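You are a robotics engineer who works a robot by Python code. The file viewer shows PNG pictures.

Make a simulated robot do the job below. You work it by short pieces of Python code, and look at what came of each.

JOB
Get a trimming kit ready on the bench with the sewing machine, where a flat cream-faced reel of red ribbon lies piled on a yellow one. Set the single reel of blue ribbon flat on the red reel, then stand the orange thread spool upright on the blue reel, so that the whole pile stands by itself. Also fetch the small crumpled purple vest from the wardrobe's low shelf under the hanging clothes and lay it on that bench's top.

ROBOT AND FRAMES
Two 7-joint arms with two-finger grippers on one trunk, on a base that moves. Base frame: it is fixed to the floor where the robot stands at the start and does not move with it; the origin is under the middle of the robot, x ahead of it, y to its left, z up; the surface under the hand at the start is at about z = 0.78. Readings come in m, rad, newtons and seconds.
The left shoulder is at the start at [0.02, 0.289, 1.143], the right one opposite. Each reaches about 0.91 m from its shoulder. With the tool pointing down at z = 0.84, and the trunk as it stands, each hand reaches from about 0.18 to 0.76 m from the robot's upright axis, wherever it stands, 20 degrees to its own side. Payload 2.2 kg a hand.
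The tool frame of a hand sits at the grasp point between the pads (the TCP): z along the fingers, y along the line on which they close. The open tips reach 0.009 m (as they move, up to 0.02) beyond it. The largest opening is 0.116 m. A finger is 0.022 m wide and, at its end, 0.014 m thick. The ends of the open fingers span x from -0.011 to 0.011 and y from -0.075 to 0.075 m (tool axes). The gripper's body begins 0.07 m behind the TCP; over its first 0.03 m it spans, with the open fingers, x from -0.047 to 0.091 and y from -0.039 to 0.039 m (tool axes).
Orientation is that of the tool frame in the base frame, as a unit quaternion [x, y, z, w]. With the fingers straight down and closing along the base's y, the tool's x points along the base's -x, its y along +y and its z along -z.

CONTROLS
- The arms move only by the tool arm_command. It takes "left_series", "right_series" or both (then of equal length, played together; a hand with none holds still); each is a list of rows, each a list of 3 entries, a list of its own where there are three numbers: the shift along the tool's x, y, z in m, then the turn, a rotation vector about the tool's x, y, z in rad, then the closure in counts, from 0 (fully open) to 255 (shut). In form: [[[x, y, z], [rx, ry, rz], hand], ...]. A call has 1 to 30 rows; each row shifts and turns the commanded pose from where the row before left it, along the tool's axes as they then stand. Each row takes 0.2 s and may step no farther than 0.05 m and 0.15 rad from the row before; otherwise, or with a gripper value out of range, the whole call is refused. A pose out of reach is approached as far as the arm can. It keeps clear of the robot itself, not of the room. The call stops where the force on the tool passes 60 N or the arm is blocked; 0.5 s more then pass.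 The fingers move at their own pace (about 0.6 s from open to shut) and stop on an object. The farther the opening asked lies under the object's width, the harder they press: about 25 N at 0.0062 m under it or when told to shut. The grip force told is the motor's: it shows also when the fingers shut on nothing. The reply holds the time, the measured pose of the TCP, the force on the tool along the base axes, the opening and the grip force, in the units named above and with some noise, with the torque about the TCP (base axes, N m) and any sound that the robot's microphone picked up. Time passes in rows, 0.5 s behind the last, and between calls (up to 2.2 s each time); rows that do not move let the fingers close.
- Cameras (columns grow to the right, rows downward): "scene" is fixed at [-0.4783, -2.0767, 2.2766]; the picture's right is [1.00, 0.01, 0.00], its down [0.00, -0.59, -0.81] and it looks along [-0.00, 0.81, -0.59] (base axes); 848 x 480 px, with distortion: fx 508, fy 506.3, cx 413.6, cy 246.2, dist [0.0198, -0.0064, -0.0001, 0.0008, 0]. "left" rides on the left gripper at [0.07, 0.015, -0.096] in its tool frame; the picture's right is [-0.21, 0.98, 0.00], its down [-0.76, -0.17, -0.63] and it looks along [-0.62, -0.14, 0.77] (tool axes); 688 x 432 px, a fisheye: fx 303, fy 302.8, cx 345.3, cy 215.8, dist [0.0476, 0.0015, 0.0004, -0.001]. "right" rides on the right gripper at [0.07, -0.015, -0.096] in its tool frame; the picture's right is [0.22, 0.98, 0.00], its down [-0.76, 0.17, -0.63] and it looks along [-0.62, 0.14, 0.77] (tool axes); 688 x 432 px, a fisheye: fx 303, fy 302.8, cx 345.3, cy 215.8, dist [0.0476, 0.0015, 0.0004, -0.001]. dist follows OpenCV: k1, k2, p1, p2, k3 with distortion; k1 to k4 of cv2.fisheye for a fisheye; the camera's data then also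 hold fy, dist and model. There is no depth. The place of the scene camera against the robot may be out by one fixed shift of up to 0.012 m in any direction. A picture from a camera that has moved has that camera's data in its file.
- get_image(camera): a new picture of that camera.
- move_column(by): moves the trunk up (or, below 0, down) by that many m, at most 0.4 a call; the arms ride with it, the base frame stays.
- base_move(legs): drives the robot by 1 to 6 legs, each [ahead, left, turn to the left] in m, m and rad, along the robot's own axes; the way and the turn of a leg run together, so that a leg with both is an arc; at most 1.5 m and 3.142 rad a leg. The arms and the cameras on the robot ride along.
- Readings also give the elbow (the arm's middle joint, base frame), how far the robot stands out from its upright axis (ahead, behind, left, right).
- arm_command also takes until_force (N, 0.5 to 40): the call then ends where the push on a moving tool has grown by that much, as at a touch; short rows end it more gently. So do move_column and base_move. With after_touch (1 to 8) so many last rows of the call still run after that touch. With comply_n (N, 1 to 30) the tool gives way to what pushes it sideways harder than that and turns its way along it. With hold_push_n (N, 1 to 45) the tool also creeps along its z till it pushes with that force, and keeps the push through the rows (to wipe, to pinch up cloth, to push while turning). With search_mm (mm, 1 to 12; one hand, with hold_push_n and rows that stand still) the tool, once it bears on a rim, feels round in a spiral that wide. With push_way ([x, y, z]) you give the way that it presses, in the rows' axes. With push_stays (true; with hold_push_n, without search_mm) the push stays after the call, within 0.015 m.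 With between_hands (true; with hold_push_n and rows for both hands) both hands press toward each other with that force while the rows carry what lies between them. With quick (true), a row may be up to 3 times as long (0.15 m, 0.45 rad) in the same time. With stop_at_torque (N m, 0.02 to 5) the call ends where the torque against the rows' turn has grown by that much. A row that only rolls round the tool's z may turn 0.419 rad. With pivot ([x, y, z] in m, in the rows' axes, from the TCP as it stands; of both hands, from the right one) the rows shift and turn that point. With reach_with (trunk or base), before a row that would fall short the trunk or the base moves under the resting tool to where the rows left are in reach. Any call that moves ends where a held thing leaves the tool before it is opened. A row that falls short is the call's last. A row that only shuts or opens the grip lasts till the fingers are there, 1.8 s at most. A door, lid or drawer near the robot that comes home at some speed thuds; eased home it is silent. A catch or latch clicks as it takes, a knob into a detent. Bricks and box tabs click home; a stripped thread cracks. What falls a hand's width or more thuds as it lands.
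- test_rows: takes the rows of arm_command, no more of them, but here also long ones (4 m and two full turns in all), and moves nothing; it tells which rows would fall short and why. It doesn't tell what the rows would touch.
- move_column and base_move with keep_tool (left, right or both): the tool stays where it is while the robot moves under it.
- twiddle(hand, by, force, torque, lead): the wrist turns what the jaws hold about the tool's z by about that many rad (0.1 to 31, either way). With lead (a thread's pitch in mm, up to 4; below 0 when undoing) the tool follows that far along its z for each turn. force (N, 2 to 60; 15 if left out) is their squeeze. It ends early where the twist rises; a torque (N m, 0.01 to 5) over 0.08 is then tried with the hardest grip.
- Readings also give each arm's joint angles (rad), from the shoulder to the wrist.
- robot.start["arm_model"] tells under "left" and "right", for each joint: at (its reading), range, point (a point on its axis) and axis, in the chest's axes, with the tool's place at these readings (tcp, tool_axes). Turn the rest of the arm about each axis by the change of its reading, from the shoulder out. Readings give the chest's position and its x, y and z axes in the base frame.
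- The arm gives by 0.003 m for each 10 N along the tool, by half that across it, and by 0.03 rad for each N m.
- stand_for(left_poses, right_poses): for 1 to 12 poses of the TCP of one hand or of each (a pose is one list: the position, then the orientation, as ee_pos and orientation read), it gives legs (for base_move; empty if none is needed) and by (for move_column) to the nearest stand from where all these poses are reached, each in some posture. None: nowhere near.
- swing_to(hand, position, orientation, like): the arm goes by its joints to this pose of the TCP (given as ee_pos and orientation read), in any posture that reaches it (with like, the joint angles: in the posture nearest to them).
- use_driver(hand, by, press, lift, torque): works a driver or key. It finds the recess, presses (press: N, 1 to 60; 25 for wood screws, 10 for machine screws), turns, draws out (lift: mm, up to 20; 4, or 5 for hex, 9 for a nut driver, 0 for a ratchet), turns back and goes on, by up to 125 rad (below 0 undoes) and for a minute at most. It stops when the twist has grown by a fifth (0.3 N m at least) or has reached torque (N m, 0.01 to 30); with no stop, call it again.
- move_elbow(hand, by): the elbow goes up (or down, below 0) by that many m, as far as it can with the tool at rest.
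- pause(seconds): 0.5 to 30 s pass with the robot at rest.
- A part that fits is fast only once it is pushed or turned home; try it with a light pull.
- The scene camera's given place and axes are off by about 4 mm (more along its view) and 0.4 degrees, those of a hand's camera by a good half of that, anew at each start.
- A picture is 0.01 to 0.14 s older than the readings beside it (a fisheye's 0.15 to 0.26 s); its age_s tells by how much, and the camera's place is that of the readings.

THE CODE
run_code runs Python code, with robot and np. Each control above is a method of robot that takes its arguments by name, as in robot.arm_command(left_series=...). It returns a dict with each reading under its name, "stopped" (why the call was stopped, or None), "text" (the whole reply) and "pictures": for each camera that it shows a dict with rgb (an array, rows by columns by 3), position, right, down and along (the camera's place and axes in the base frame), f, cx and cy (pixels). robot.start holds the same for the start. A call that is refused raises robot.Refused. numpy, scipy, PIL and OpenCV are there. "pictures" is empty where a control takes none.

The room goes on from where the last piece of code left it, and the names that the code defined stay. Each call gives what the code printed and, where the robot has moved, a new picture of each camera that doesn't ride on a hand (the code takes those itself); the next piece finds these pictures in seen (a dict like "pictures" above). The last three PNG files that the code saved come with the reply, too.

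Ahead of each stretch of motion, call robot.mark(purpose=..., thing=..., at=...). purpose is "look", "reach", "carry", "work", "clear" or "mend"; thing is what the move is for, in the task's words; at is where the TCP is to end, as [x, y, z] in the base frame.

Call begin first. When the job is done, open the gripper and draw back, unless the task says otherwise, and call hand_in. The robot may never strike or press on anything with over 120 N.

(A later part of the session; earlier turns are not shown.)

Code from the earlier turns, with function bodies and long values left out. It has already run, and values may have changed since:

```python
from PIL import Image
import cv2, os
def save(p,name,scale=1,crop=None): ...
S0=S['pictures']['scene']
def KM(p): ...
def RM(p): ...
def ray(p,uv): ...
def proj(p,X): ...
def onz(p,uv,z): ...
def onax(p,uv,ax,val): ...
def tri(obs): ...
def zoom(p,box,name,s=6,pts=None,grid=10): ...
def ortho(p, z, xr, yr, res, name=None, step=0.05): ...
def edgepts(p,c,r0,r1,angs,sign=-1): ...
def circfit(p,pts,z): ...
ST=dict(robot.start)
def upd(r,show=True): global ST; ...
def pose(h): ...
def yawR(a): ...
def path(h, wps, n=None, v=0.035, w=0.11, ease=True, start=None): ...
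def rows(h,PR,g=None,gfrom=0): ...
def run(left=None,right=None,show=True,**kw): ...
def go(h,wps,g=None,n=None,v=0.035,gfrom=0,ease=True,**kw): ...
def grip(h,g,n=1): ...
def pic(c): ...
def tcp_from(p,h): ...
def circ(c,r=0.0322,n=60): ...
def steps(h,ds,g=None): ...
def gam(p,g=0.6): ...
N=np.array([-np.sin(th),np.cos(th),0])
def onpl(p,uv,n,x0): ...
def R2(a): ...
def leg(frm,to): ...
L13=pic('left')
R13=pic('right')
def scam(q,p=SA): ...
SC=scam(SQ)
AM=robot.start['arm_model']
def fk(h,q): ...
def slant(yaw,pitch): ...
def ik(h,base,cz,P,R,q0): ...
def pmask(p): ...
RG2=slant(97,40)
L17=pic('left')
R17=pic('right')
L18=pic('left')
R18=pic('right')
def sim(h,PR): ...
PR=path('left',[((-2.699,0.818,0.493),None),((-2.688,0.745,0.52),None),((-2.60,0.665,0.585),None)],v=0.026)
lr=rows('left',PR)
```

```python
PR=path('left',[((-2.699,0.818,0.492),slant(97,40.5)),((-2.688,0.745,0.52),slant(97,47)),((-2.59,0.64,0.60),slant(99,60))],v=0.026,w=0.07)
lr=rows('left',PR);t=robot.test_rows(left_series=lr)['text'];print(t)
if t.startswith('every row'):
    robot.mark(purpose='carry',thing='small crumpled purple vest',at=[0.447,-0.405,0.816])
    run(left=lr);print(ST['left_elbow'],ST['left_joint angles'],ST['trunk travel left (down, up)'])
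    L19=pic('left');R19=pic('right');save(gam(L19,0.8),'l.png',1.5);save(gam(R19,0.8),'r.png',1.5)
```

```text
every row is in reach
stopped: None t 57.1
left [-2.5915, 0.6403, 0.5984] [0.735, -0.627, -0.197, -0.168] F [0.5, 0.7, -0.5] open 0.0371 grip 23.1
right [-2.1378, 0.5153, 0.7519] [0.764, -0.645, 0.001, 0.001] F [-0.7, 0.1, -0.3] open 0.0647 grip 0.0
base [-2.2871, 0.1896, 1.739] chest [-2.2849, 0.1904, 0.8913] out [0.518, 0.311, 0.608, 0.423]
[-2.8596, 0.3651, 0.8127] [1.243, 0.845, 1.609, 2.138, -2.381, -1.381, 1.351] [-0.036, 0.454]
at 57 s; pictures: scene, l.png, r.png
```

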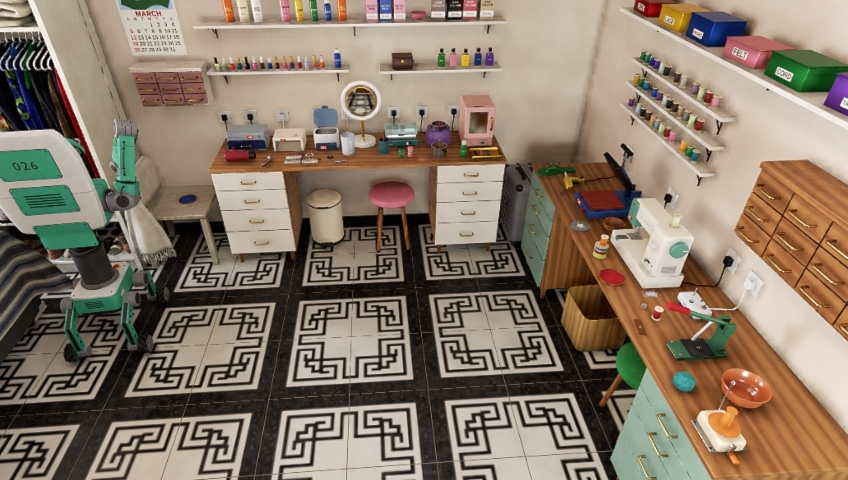

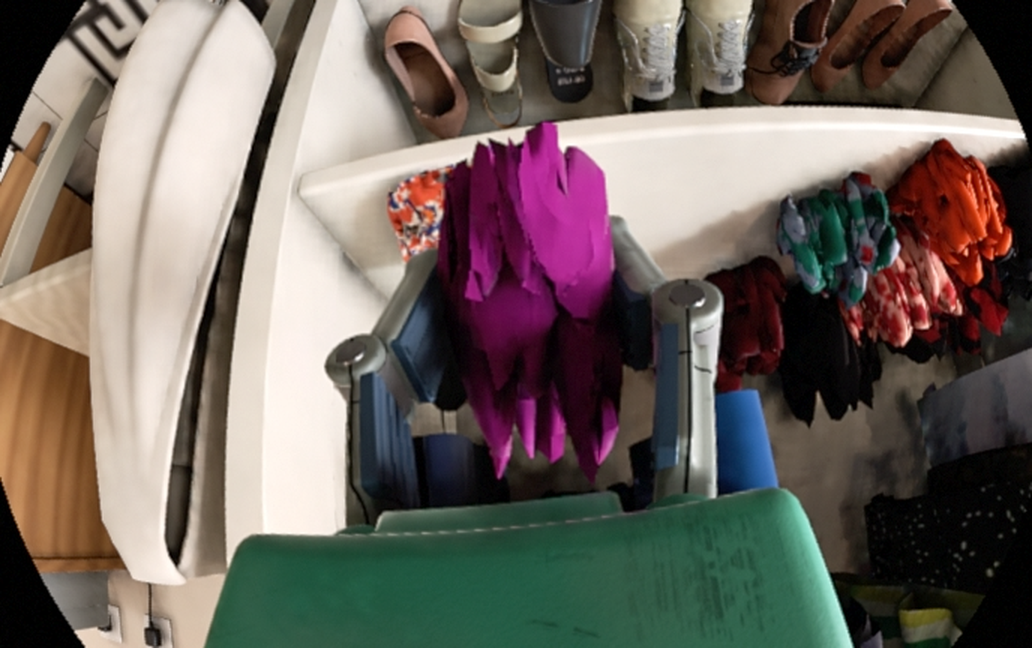

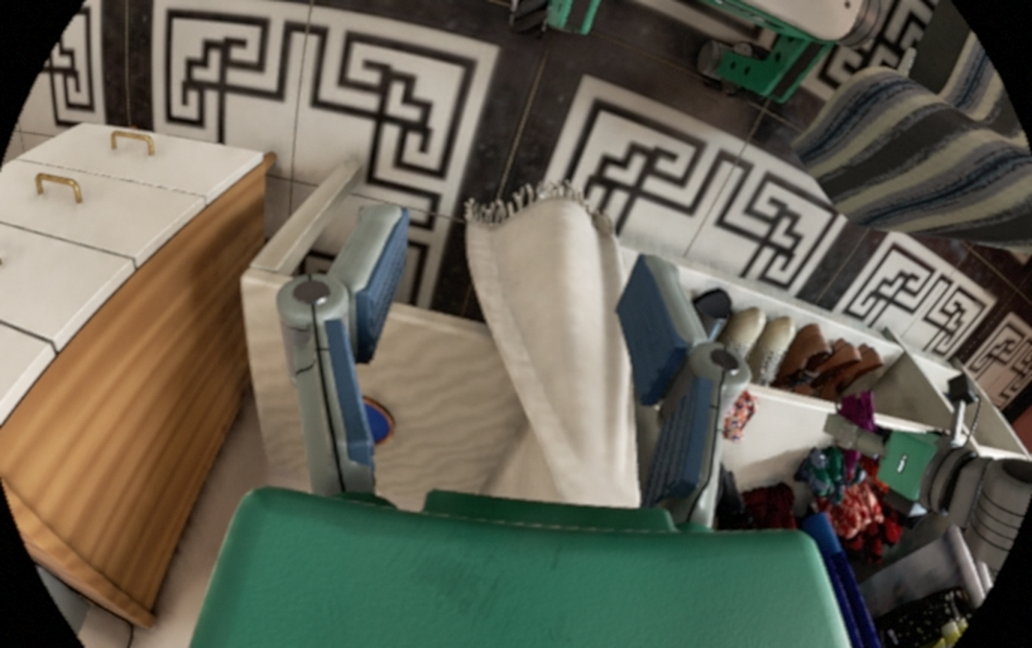

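```python
b=np.array(ST['robot x, y, heading']);W=[b,np.array([-1.55,-0.28,np.radians(60)]),np.array([-0.22,-0.45,np.radians(-18)])]
legs=[leg(W[i],W[i+1]) for i in range(2)];print(legs,[np.hypot(*l[:2]) for l in legs])
loc=lambda P:R2(-b[2])@(np.array(P[:2])-b[:2])
parts={'hand':loc(ST['left_ee_pos']),'elbow':loc(ST['left_elbow']),'rhand':loc(ST['right_ee_pos'])}
s=b.copy()
for l in legs:
    for i in range(100):
        s[:2]+=R2(s[2]+l[2]/200)@np.array(l[:2])/100;s[2]+=l[2]/100
        if i%20==19 or i==9: print(s.round(2),{k:(s[:2]+R2(s[2])@v).round(2).tolist() for k,v in parts.items()})
robot.mark(purpose='carry',thing='small crumpled purple vest',at=[0.447,-0.405,0.816])
upd(robot.move_column(by=0.32))
if ST['stopped'] is None: upd(robot.base_move(legs=legs))
L20=pic('left');R20=pic('right');save(L20,'l.png',1.5);save(R20,'r.png',2)
```

```text
[[-0.338625044478004, -0.8248518825597356, -0.6918024488034025], [1.2770980212630483, -0.6871871555593558, -1.361356816555577]] [np.float64(0.8916543887123923), np.float64(1.4502432701721983)]
[-2.2   0.17  1.67] {'hand': [-2.47, 0.64], 'elbow': [-2.76, 0.38], 'rhand': [-2.03, 0.48]}
[-2.12  0.14  1.6 ] {'hand': [-2.36, 0.63], 'elbow': [-2.66, 0.39], 'rhand': [-1.92, 0.44]}
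[-1.95  0.06  1.46] {'hand': [-2.12, 0.58], 'elbow': [-2.46, 0.39], 'rhand': [-1.72, 0.34]}
[-1.8  -0.03  1.32] {'hand': [-1.9, 0.5], 'elbow': [-2.26, 0.36], 'rhand': [-1.54, 0.21]}
[-1.67 -0.15  1.19] {'hand': [-1.69, 0.4], 'elbow': [-2.06, 0.3], 'rhand': [-1.37, 0.05]}
[-1.55 -0.28  1.05] {'hand': [-1.5, 0.26], 'elbow': [-1.88, 0.22], 'rhand': [-1.23, -0.12]}
[-1.42 -0.21  0.91] {'hand': [-1.3, 0.32], 'elbow': [-1.68, 0.33], 'rhand': [-1.08, -0.1]}
[-1.29 -0.16  0.77] {'hand': [-1.09, 0.34], 'elbow': [-1.47, 0.41], 'rhand': [-0.93, -0.1]}
[-1.   -0.12  0.5 ] {'hand': [-0.67, 0.31], 'elbow': [-1.02, 0.48], 'rhand': [-0.64, -0.16]}
[-0.71 -0.16  0.23] {'hand': [-0.28, 0.17], 'elbow': [-0.57, 0.42], 'rhand': [-0.38, -0.29]}
[-0.45 -0.27 -0.04] {'hand': [0.06, -0.07], 'elbow': [-0.16, 0.25], 'rhand': [-0.16, -0.48]}
[-0.22 -0.45 -0.31] {'hand': [0.32, -0.39], 'elbow': [0.2, -0.02], 'rhand': [-0.0, -0.73]}
stopped: None t 61.4
left [-2.5901, 0.6405, 0.9168] [0.734, -0.628, -0.198, -0.168] F [0.8, 0.3, -0.1] open 0.0369 grip 22.3
right [-2.1382, 0.5164, 1.0702] [0.764, -0.645, 0.001, 0.001] F [-0.1, -0.1, -0.2] open 0.0647 grip 0.1
base [-2.2871, 0.1896, 1.739] chest [-2.2857, 0.1913, 1.2118] out [0.518, 0.311, 0.609, 0.423]
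stopped: None t 73.2
left [0.3158, -0.4901, 0.9179] [0.188, 0.947, -0.051, 0.255] F [0.9, 0.0, -0.7] open 0.0371 grip 23.2
right [-0.0253, -0.8111, 1.0712] [0.187, 0.982, -0.001, -0.002] F [-0.6, 0.2, 1.0] open 0.0647 grip 0.0
base [-0.2337, -0.5172, -0.38] chest [-0.225, -0.516, 1.2111] out [0.518, 0.298, 0.609, 0.424]
at 73 s; pictures: scene, l.png, r.png
```

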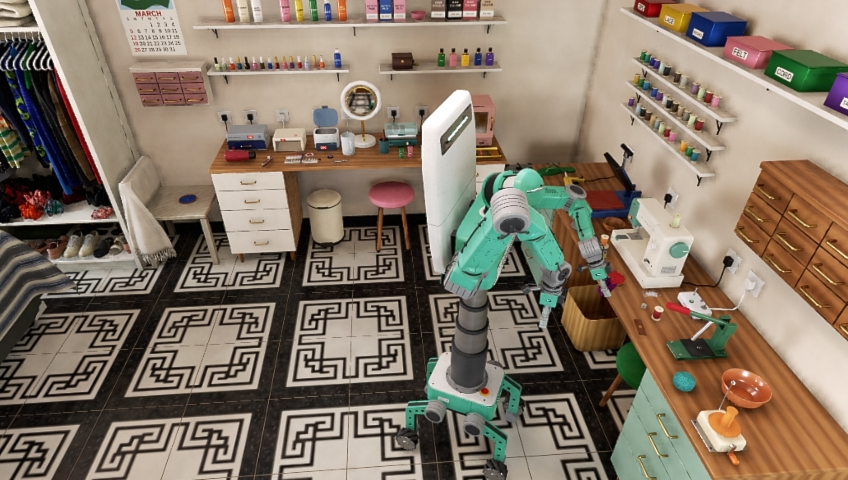

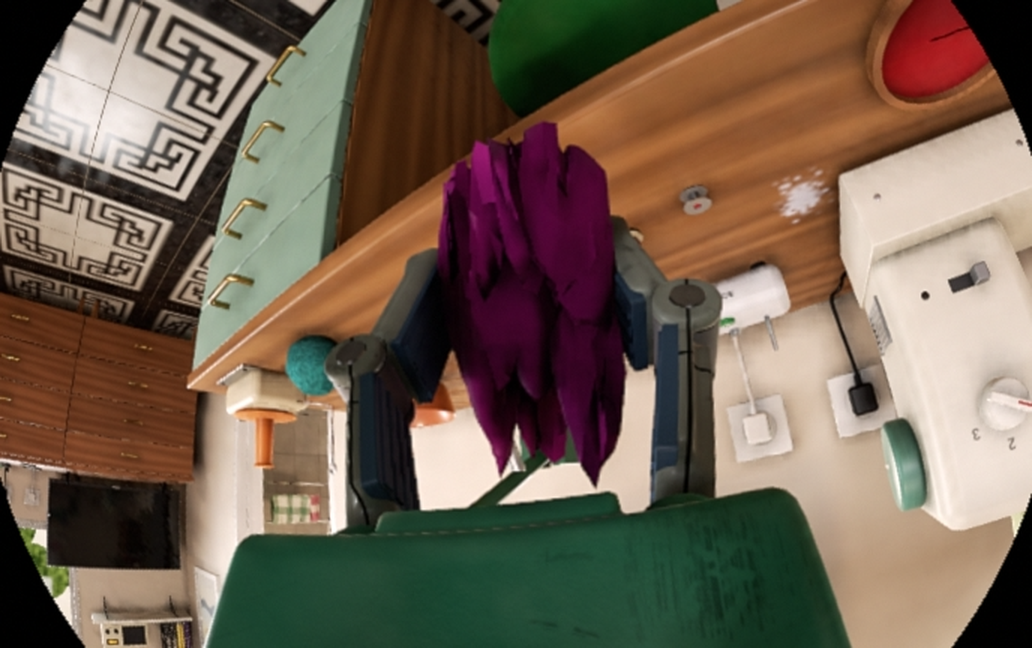

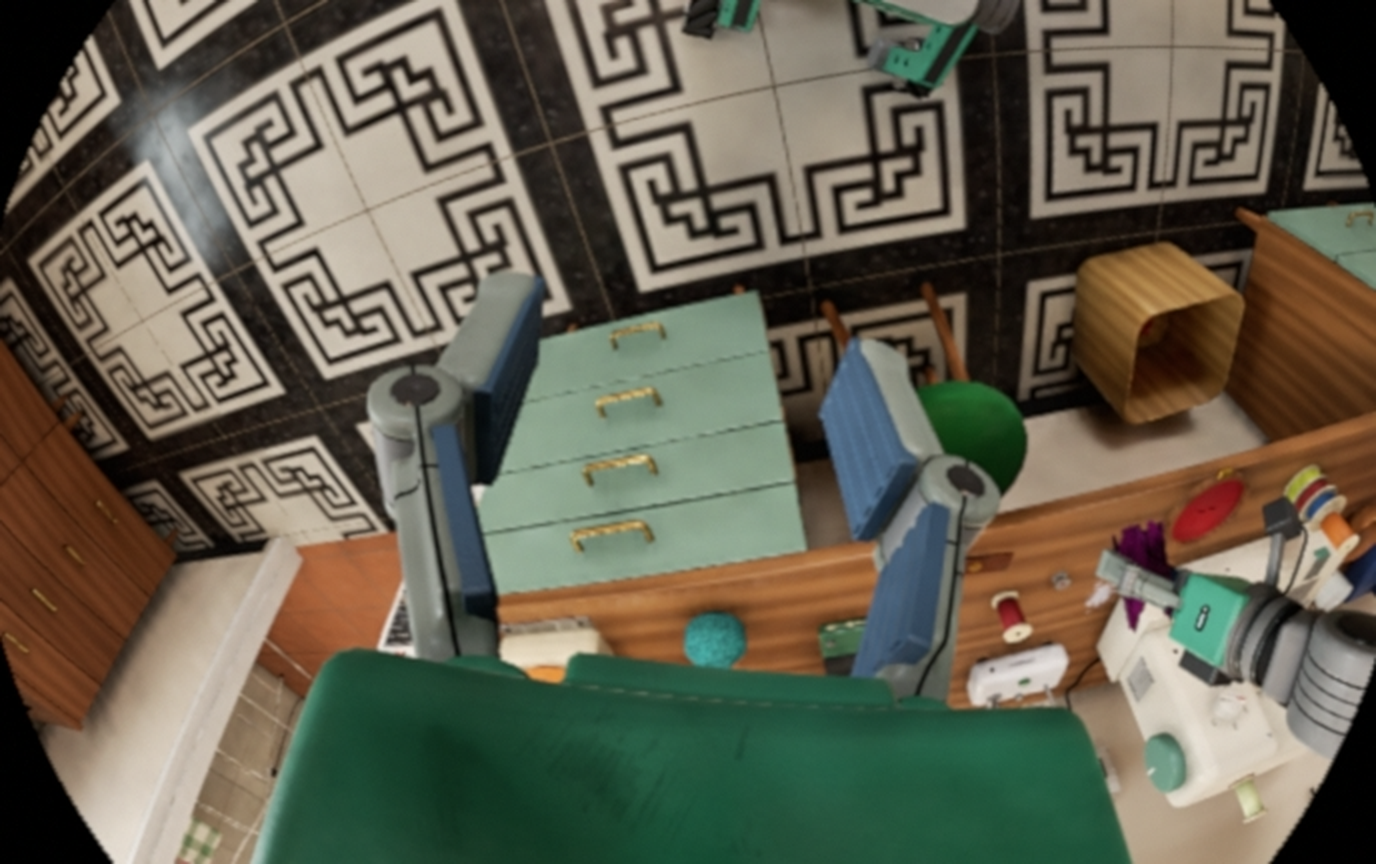

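```python
L20=pic('left')
print('bobbin',onz(L20,(464.5,136),0.788),'edge',onz(L20,(440,23),0.777),onz(L20,(385,55),0.777),'hoop',onz(L20,(578,35),0.785))
RP=slant(-12,41)
PR=path('left',[((0.42,-0.425,0.88),slant(-14,46)),((0.450,-0.405,0.842),RP)],v=0.025,w=0.06)
lr=rows('left',PR)
dn=rows('left',path('left',[((0.450,-0.405,0.808),RP)],start=(PR[0][-1],RP),n=4))
t=robot.test_rows(left_series=lr+dn)['text'];print(t)
if t.startswith('every row') and np.linalg.norm(onz(L20,(464.5,136),0.788)[:2]-[0.513,-0.447])<0.015:
    robot.mark(purpose='carry',thing='small crumpled purple vest',at=[0.450,-0.405,0.816])
    run(left=lr);print(ST['left_elbow'],ST['left_joint angles'])
    L21=pic('left');R21=pic('right');save(L21,'l.png',1.5);zoom(R21,(470,210,688,370),'r.png',5)
```

```text
bobbin [ 0.5196 -0.4505  0.788 ] edge [ 0.3746 -0.4285  0.777 ] [ 0.3795 -0.4772  0.777 ] hoop [ 0.4325 -0.3202  0.785 ]
left hand would fall short: row 10, 13 (row 10: joint 5 at its end (1 is at the shoulder); short by 0.006 m and 0.017 rad; another posture of the arm reaches the last pose; with reach_with the robot looks for a place from which the rows are in reach)
at 73 s; pictures: scene
```

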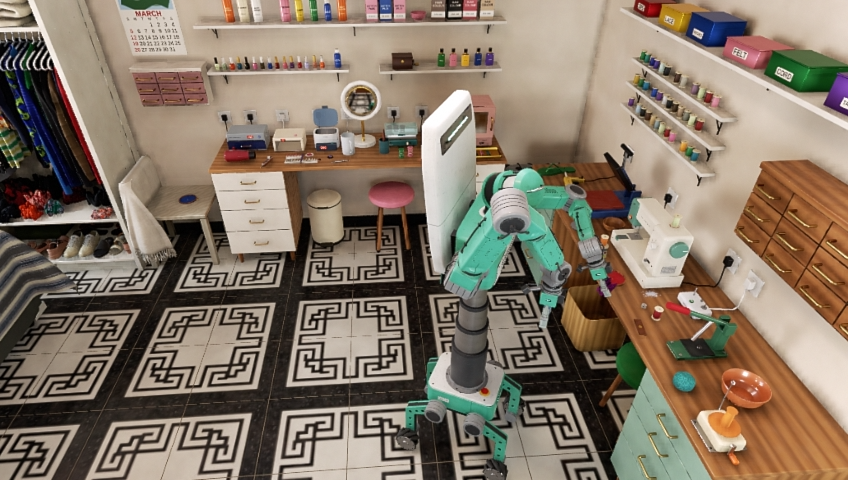

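```python
best=None
for yaw,pit in [(-5,42),(0,42),(-5,44),(-12,44),(-5,46),(-12,47),(-12,50)]:
    RP=slant(yaw,pit)
    PR=path('left',[((0.42,-0.425,0.88),slant(yaw-4,pit+6)),((0.452,-0.407,0.842),RP)],v=0.025,w=0.06)
    lr=rows('left',PR)
    dn=rows('left',path('left',[((0.452,-0.407,0.808),RP)],start=(PR[0][-1],RP),n=8))
    t=robot.test_rows(left_series=lr+dn)['text'];print(yaw,pit,t[:140])
    if t.startswith('every row'): best=(yaw,pit);break
if best:
    robot.mark(purpose='carry',thing='small crumpled purple vest',at=[0.452,-0.407,0.816])
    run(left=lr);print(ST['left_elbow'],ST['left_joint angles'])
    L21=pic('left');R21=pic('right');save(L21,'l.png',1.5);zoom(R21,(470,210,688,370),'r.png',5)
```

```text
-5 42 every row is in reach
stopped: None t 75.7
left [0.4514, -0.4062, 0.8426] [0.041, 0.913, -0.016, 0.405] F [-0.3, 0.5, 0.1] open 0.0371 grip 23.3
right [-0.0253, -0.8109, 1.0713] [0.187, 0.982, -0.001, -0.002] F [0.2, 0.3, -0.3] open 0.0647 grip 0.1
base [-0.2337, -0.5172, -0.38] chest [-0.2249, -0.5155, 1.2112] out [0.624, 0.298, 0.628, 0.423]
[0.2005, -0.0914, 1.0998] [1.105, 0.902, 1.532, 1.817, -2.861, -1.147, 1.616]
at 76 s; pictures: scene, l.png, r.png
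```

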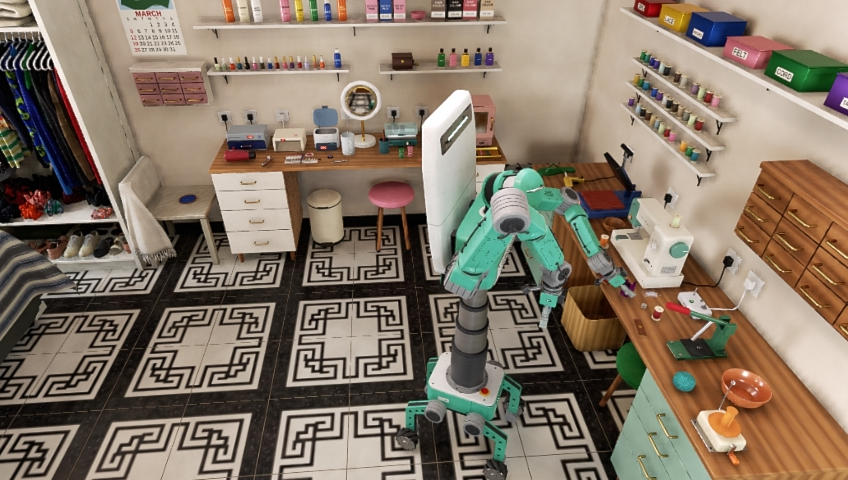

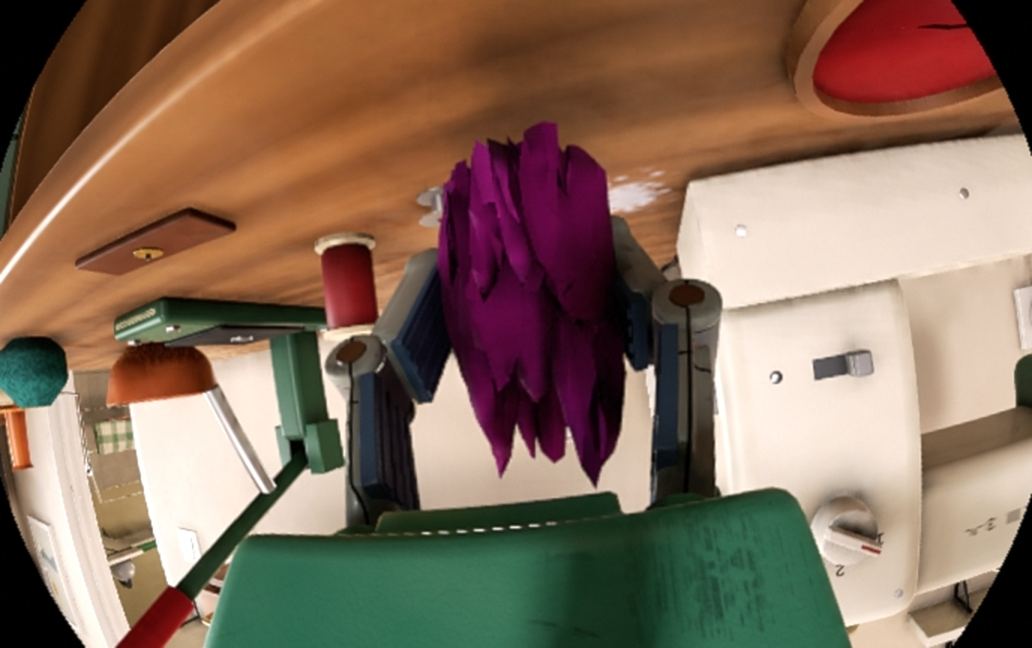

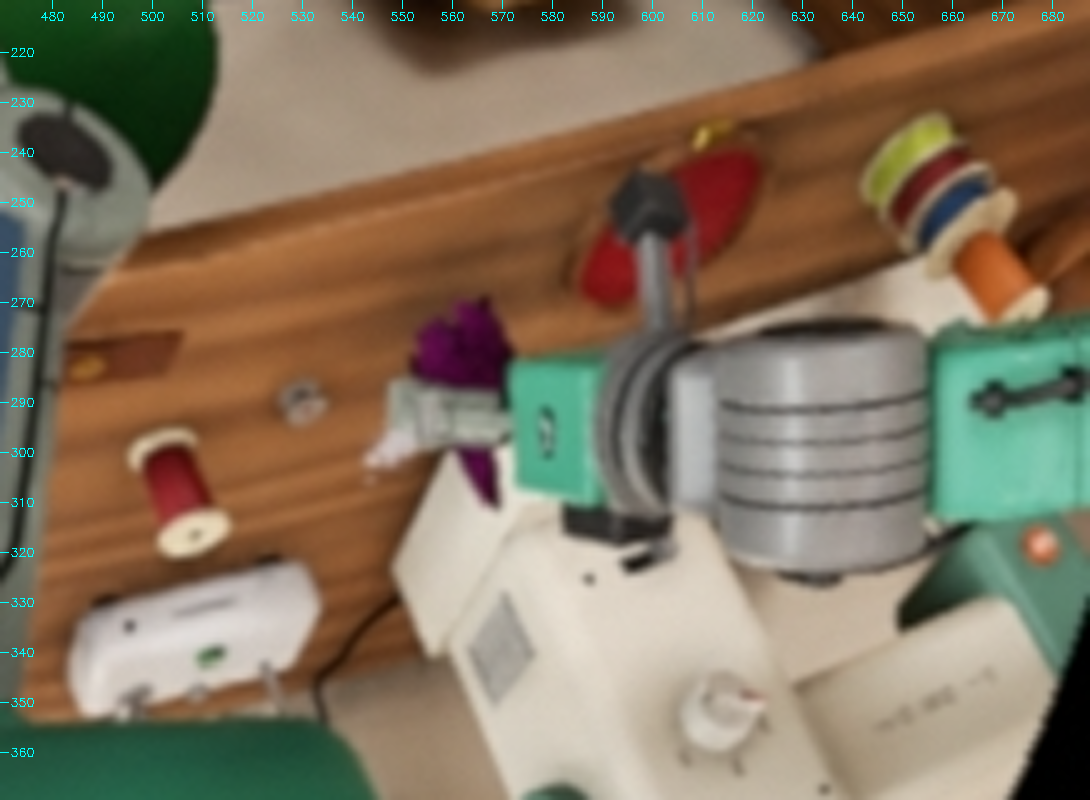

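```python
r=run(left=steps('left',[(0.0005,0,-0.005)]*4+[(0,0,-0.0018)]*7),until_force=2.5)
L22=pic('left');R22=pic('right');save(L22,'l.png',1.5);zoom(R22,(470,210,688,370),'r.png',5)
```

```text
stopped: stopped in row 9 (left hand): the force on the tool changed by as much as was asked; the commanded pose now lies on the row's line, as far along as the tool got t 78.0
left [0.4537, -0.4061, 0.8165] [0.042, 0.913, -0.016, 0.405] F [0.8, 0.3, 1.2] open 0.0371 grip 22.8
right [-0.0255, -0.8109, 1.0713] [0.187, 0.982, -0.001, -0.002] F [0.2, 0.1, 0.0] open 0.0647 grip 0.0
base [-0.2337, -0.5172, -0.38] chest [-0.225, -0.5155, 1.2108] out [0.626, 0.298, 0.622, 0.424]
at 78 s; pictures: scene, l.png, r.png
```

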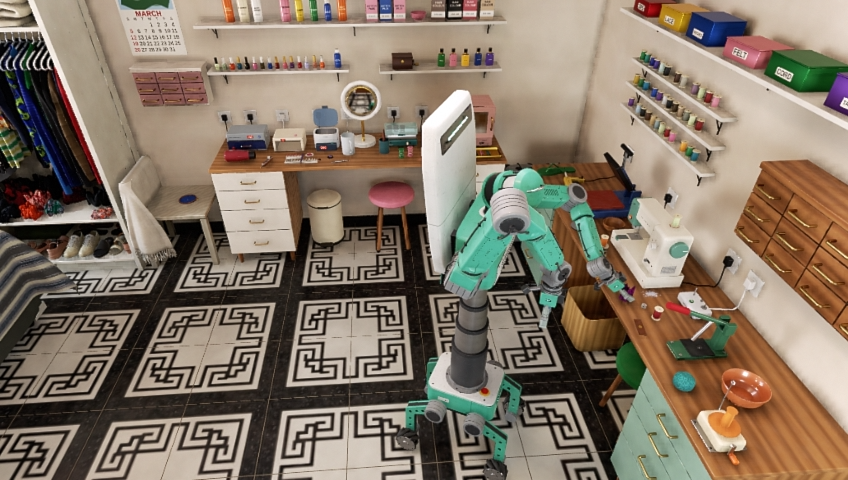

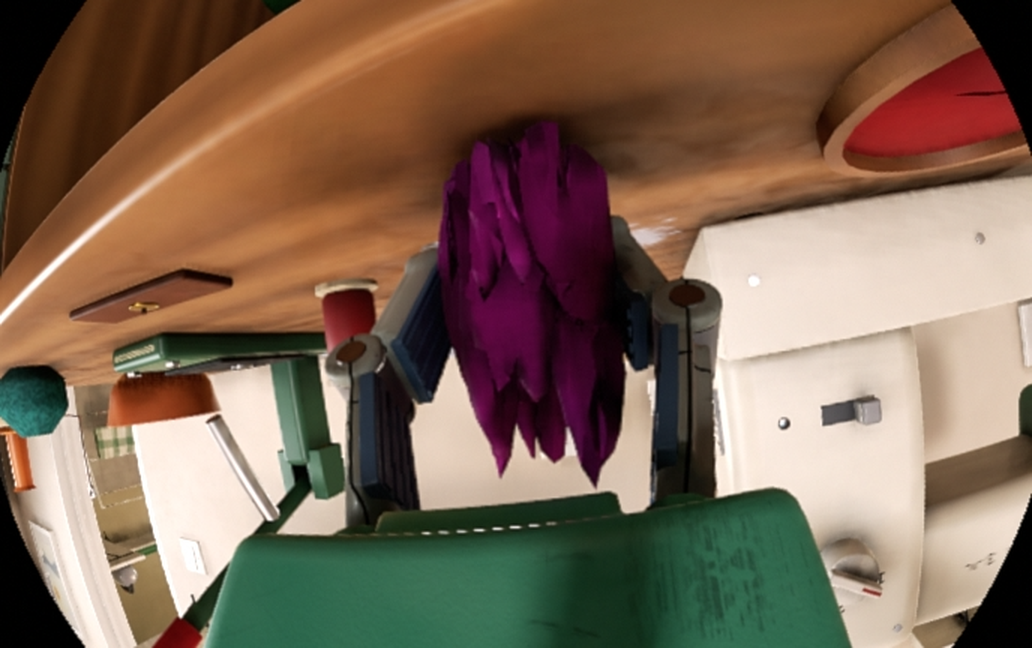

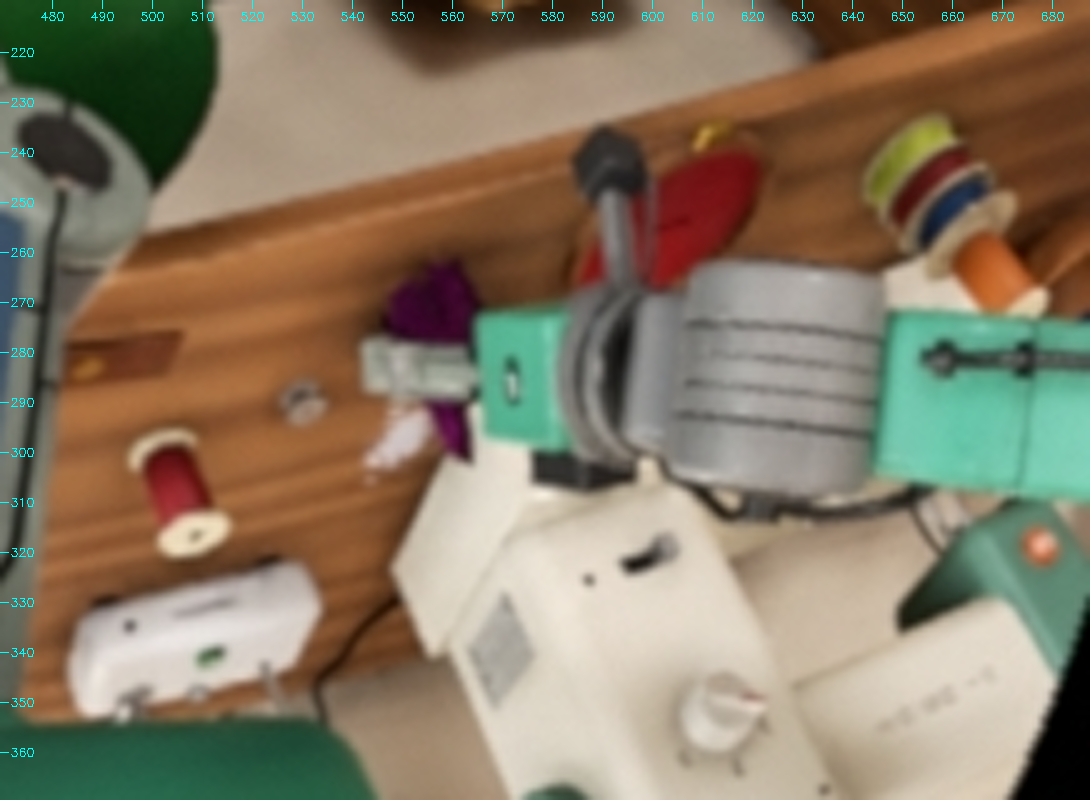

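```python
robot.mark(purpose='clear',thing='small crumpled purple vest',at=[0.32,-0.40,0.94])
grip('left',0)
L23=pic('left');save(L23,'l0.png',1)
p,R=pose('left')
lr=rows('left',path('left',[(p+R.apply([0,0,-0.075]),slant(-5,49)),((0.32,-0.40,0.94),slant(-5,63))],v=0.025,w=0.07))
t=robot.test_rows(left_series=lr)['text'];print(t)
if t.startswith('every row') and ST['left_opening']>0.105:
    run(left=lr)
L24=pic('left');R24=pic('right');save(L24,'l.png',2);zoom(R24,(470,210,688,370),'r.png',5)
```

```text
stopped: None t 78.9
left [0.4539, -0.4065, 0.8163] [0.041, 0.914, -0.018, 0.404] F [0.3, 0.4, -0.4] open 0.1144 grip 0.0
right [-0.0255, -0.8109, 1.0713] [0.187, 0.982, -0.001, -0.002] F [-0.3, -0.6, 0.7] open 0.0647 grip 0.1
base [-0.2337, -0.5172, -0.38] chest [-0.2249, -0.5156, 1.2108] out [0.629, 0.298, 0.622, 0.424]
every row is in reach
stopped: None t 81.3
left [0.3191, -0.3994, 0.9394] [0.042, 0.971, -0.007, 0.235] F [0.1, 0.3, 0.5] open 0.1144 grip 0.1
right [-0.0255, -0.8109, 1.0713] [0.187, 0.982, -0.001, -0.002] F [0.5, 0.3, 0.6] open 0.0647 grip 0.0
base [-0.2337, -0.5172, -0.38] chest [-0.224, -0.5163, 1.2104] out [0.502, 0.298, 0.654, 0.424]
at 81 s; pictures: scene, l0.png, l.png, r.png
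```

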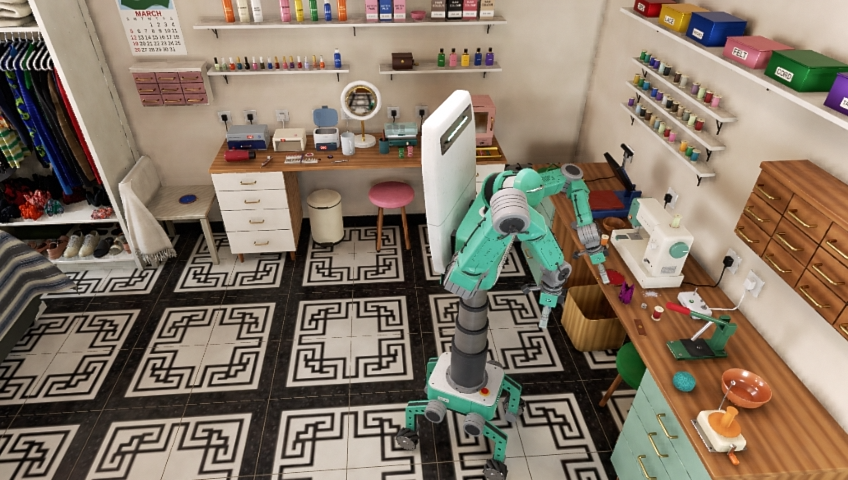

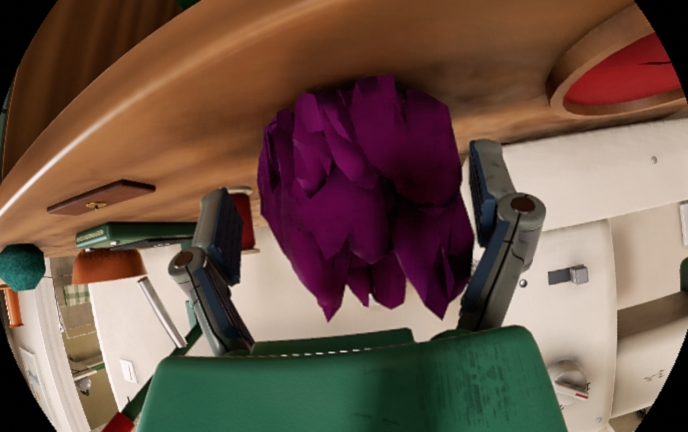

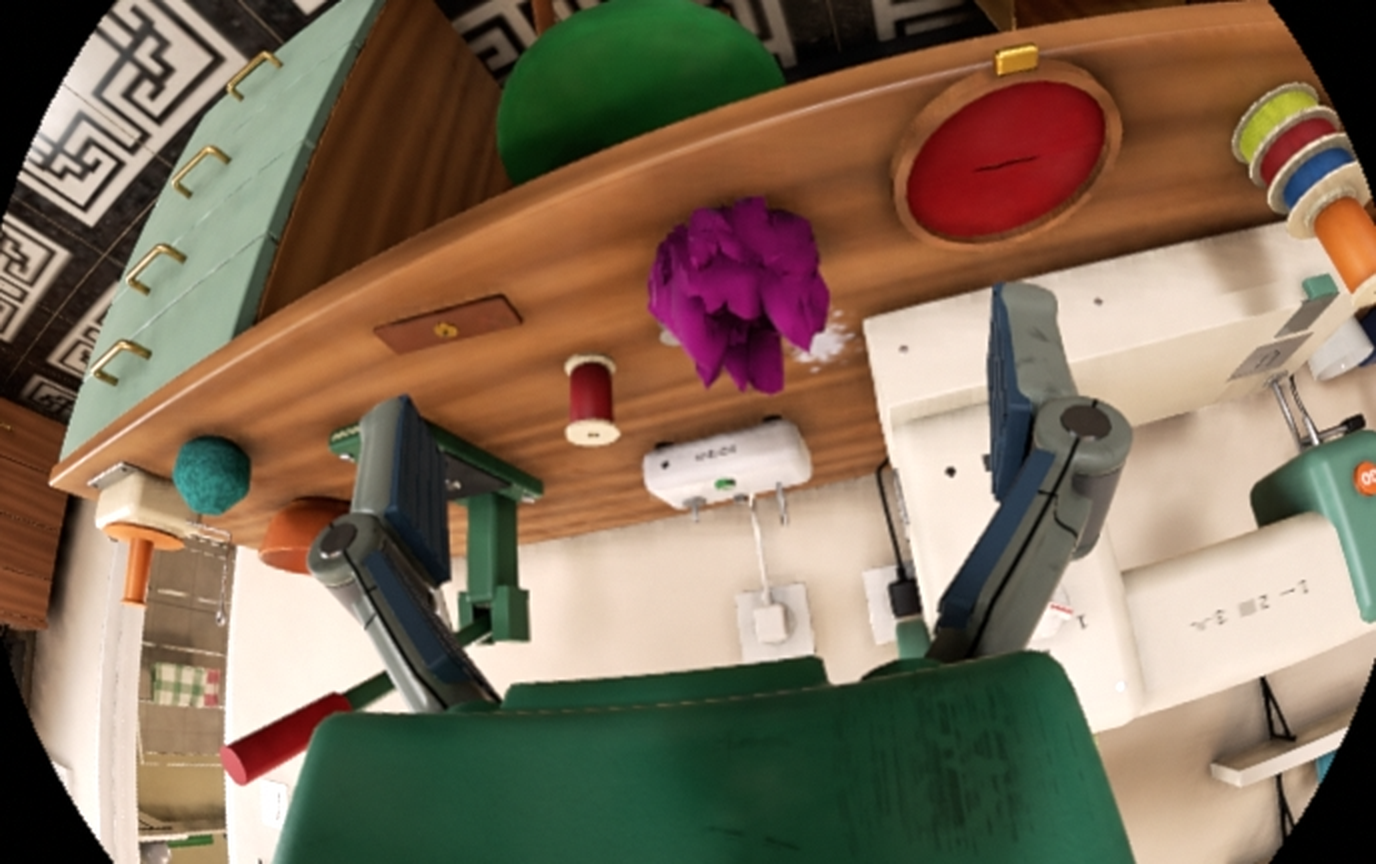

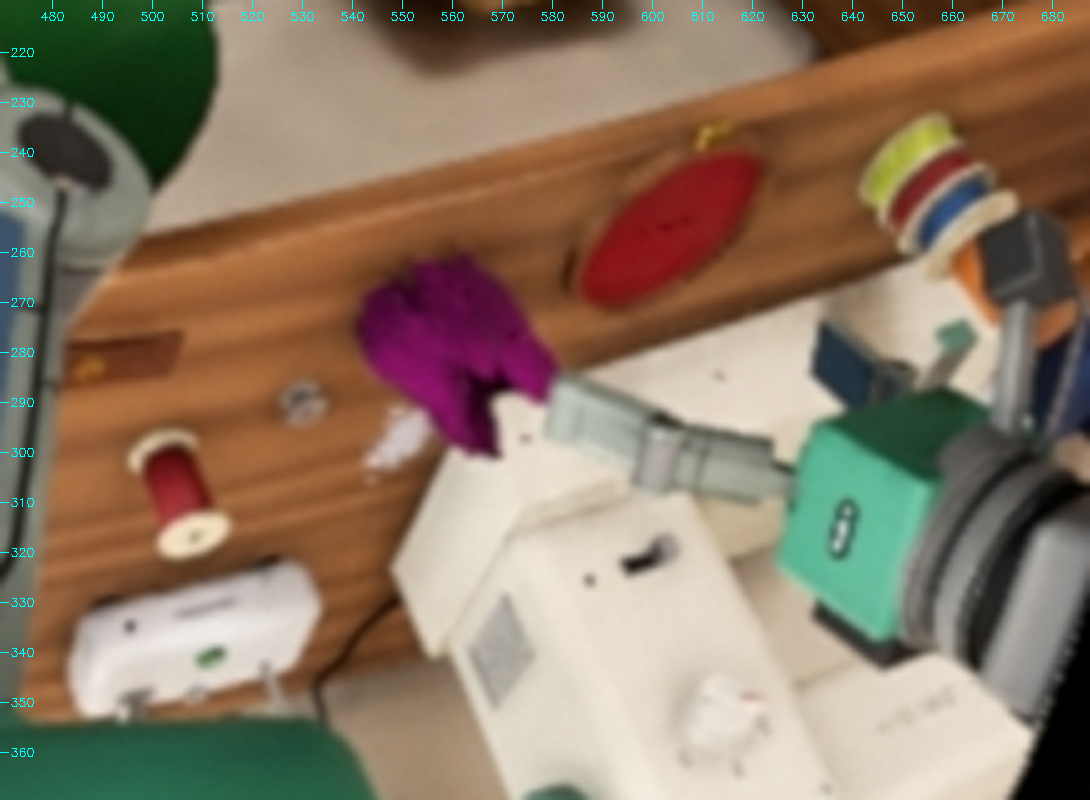

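```python
SE=pic('scene')
d=np.abs(cv2.GaussianBlur(SE['rgb'],(3,3),0).astype(int)-cv2.GaussianBlur(S0['rgb'],(3,3),0).astype(int)).max(2)
o=SE['rgb'].copy();o[d>30]=(0,255,255);save(o,'a.png',2)
Image.fromarray(np.hstack([zoom(p,(0,120,200,320),None,4,grid=0) for p in (S0,SE)])).save('b.png')
zoom(pic('left'),(590,20,688,170),'c.png',6,grid=0)
```

```text
at 81 s; pictures: a.png, b.png, c.png
```

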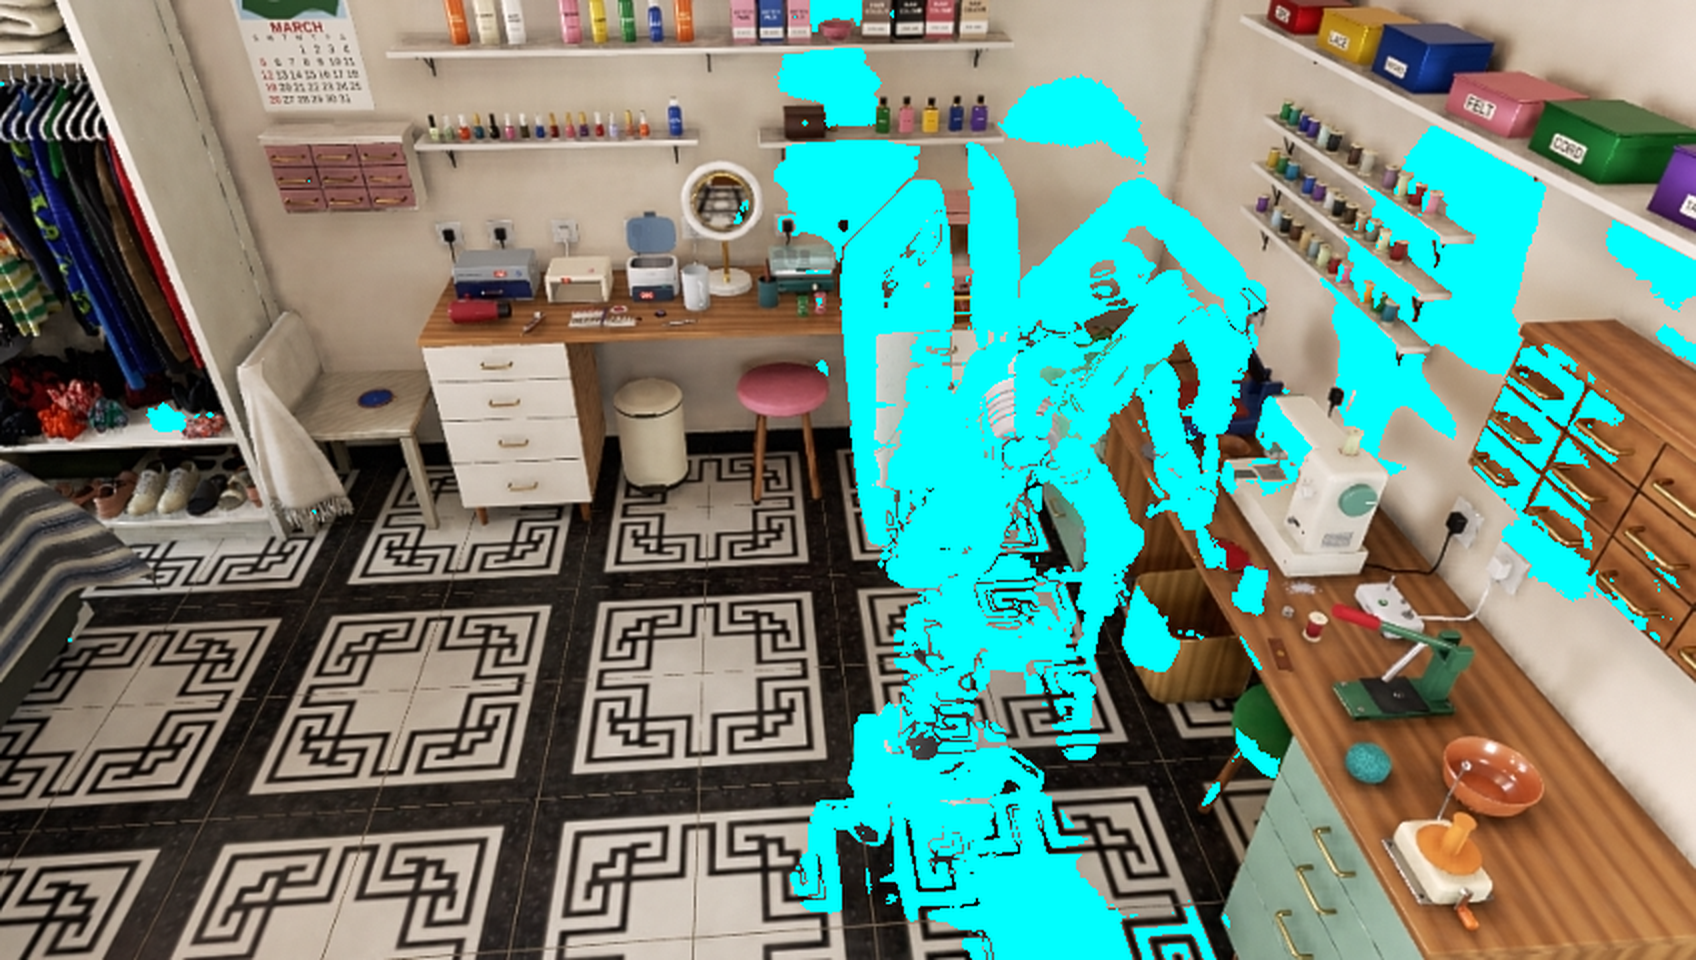

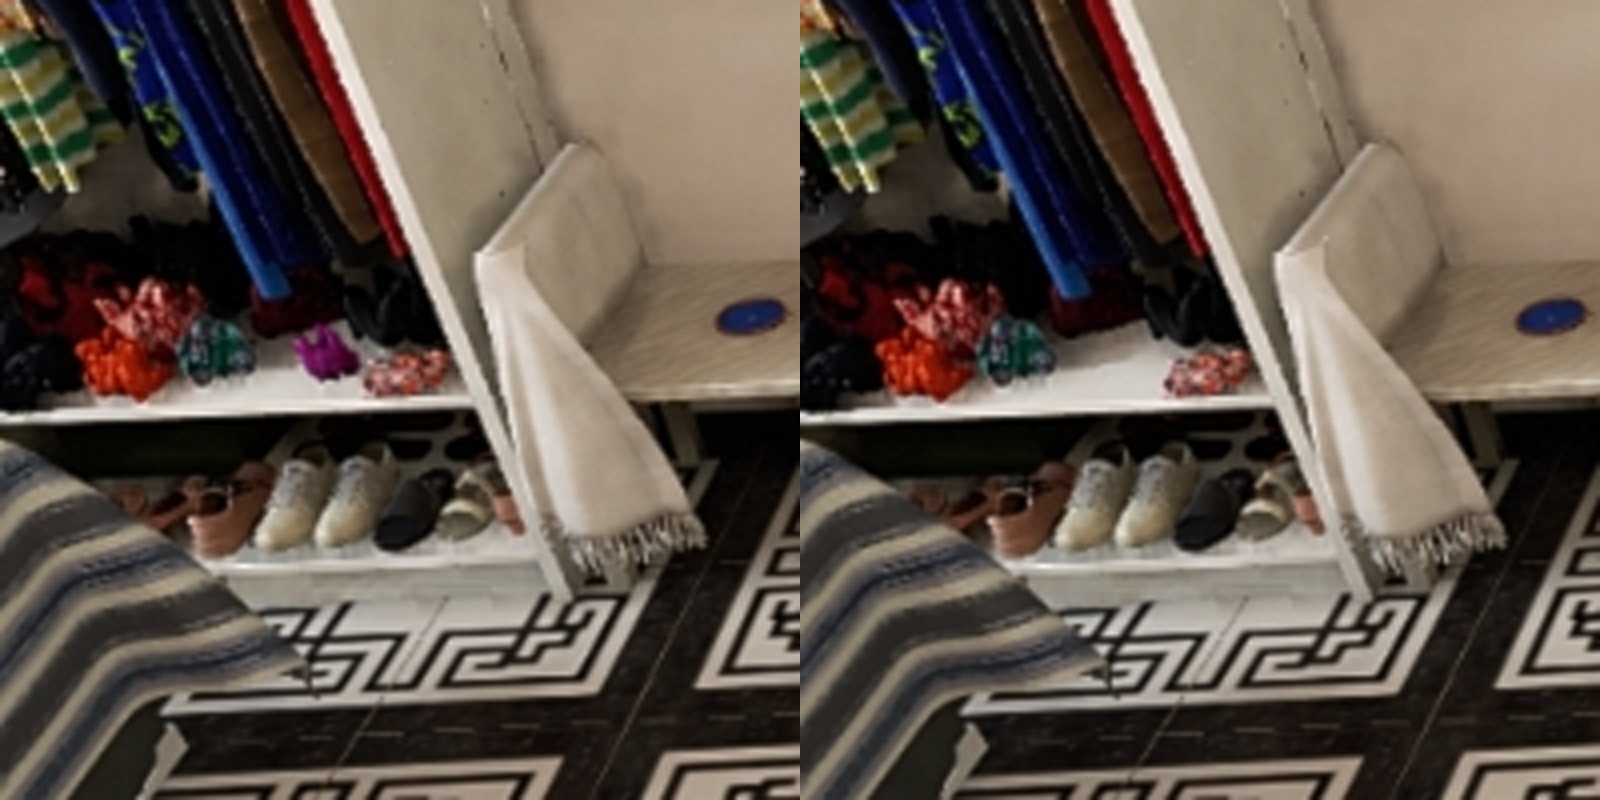

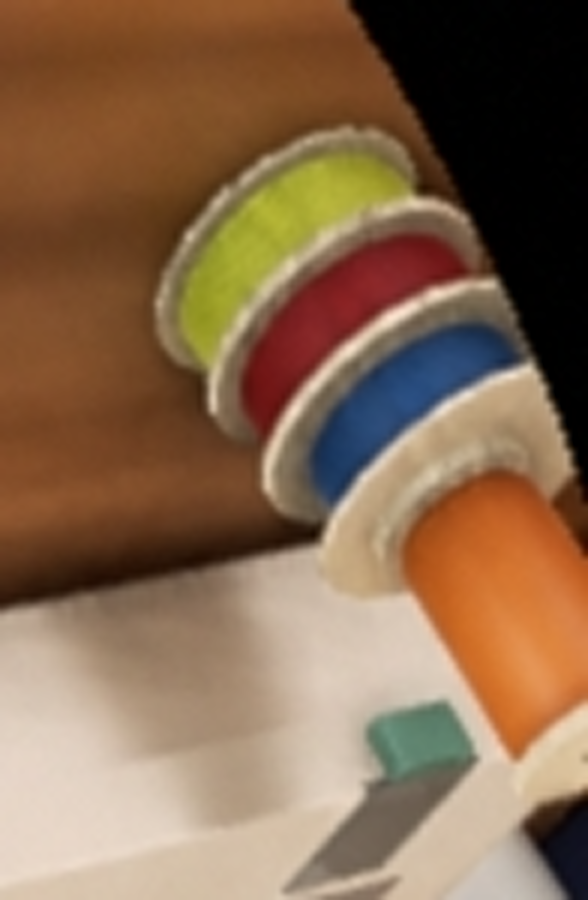

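Request:
hand_in()

```text
Handed in.
```

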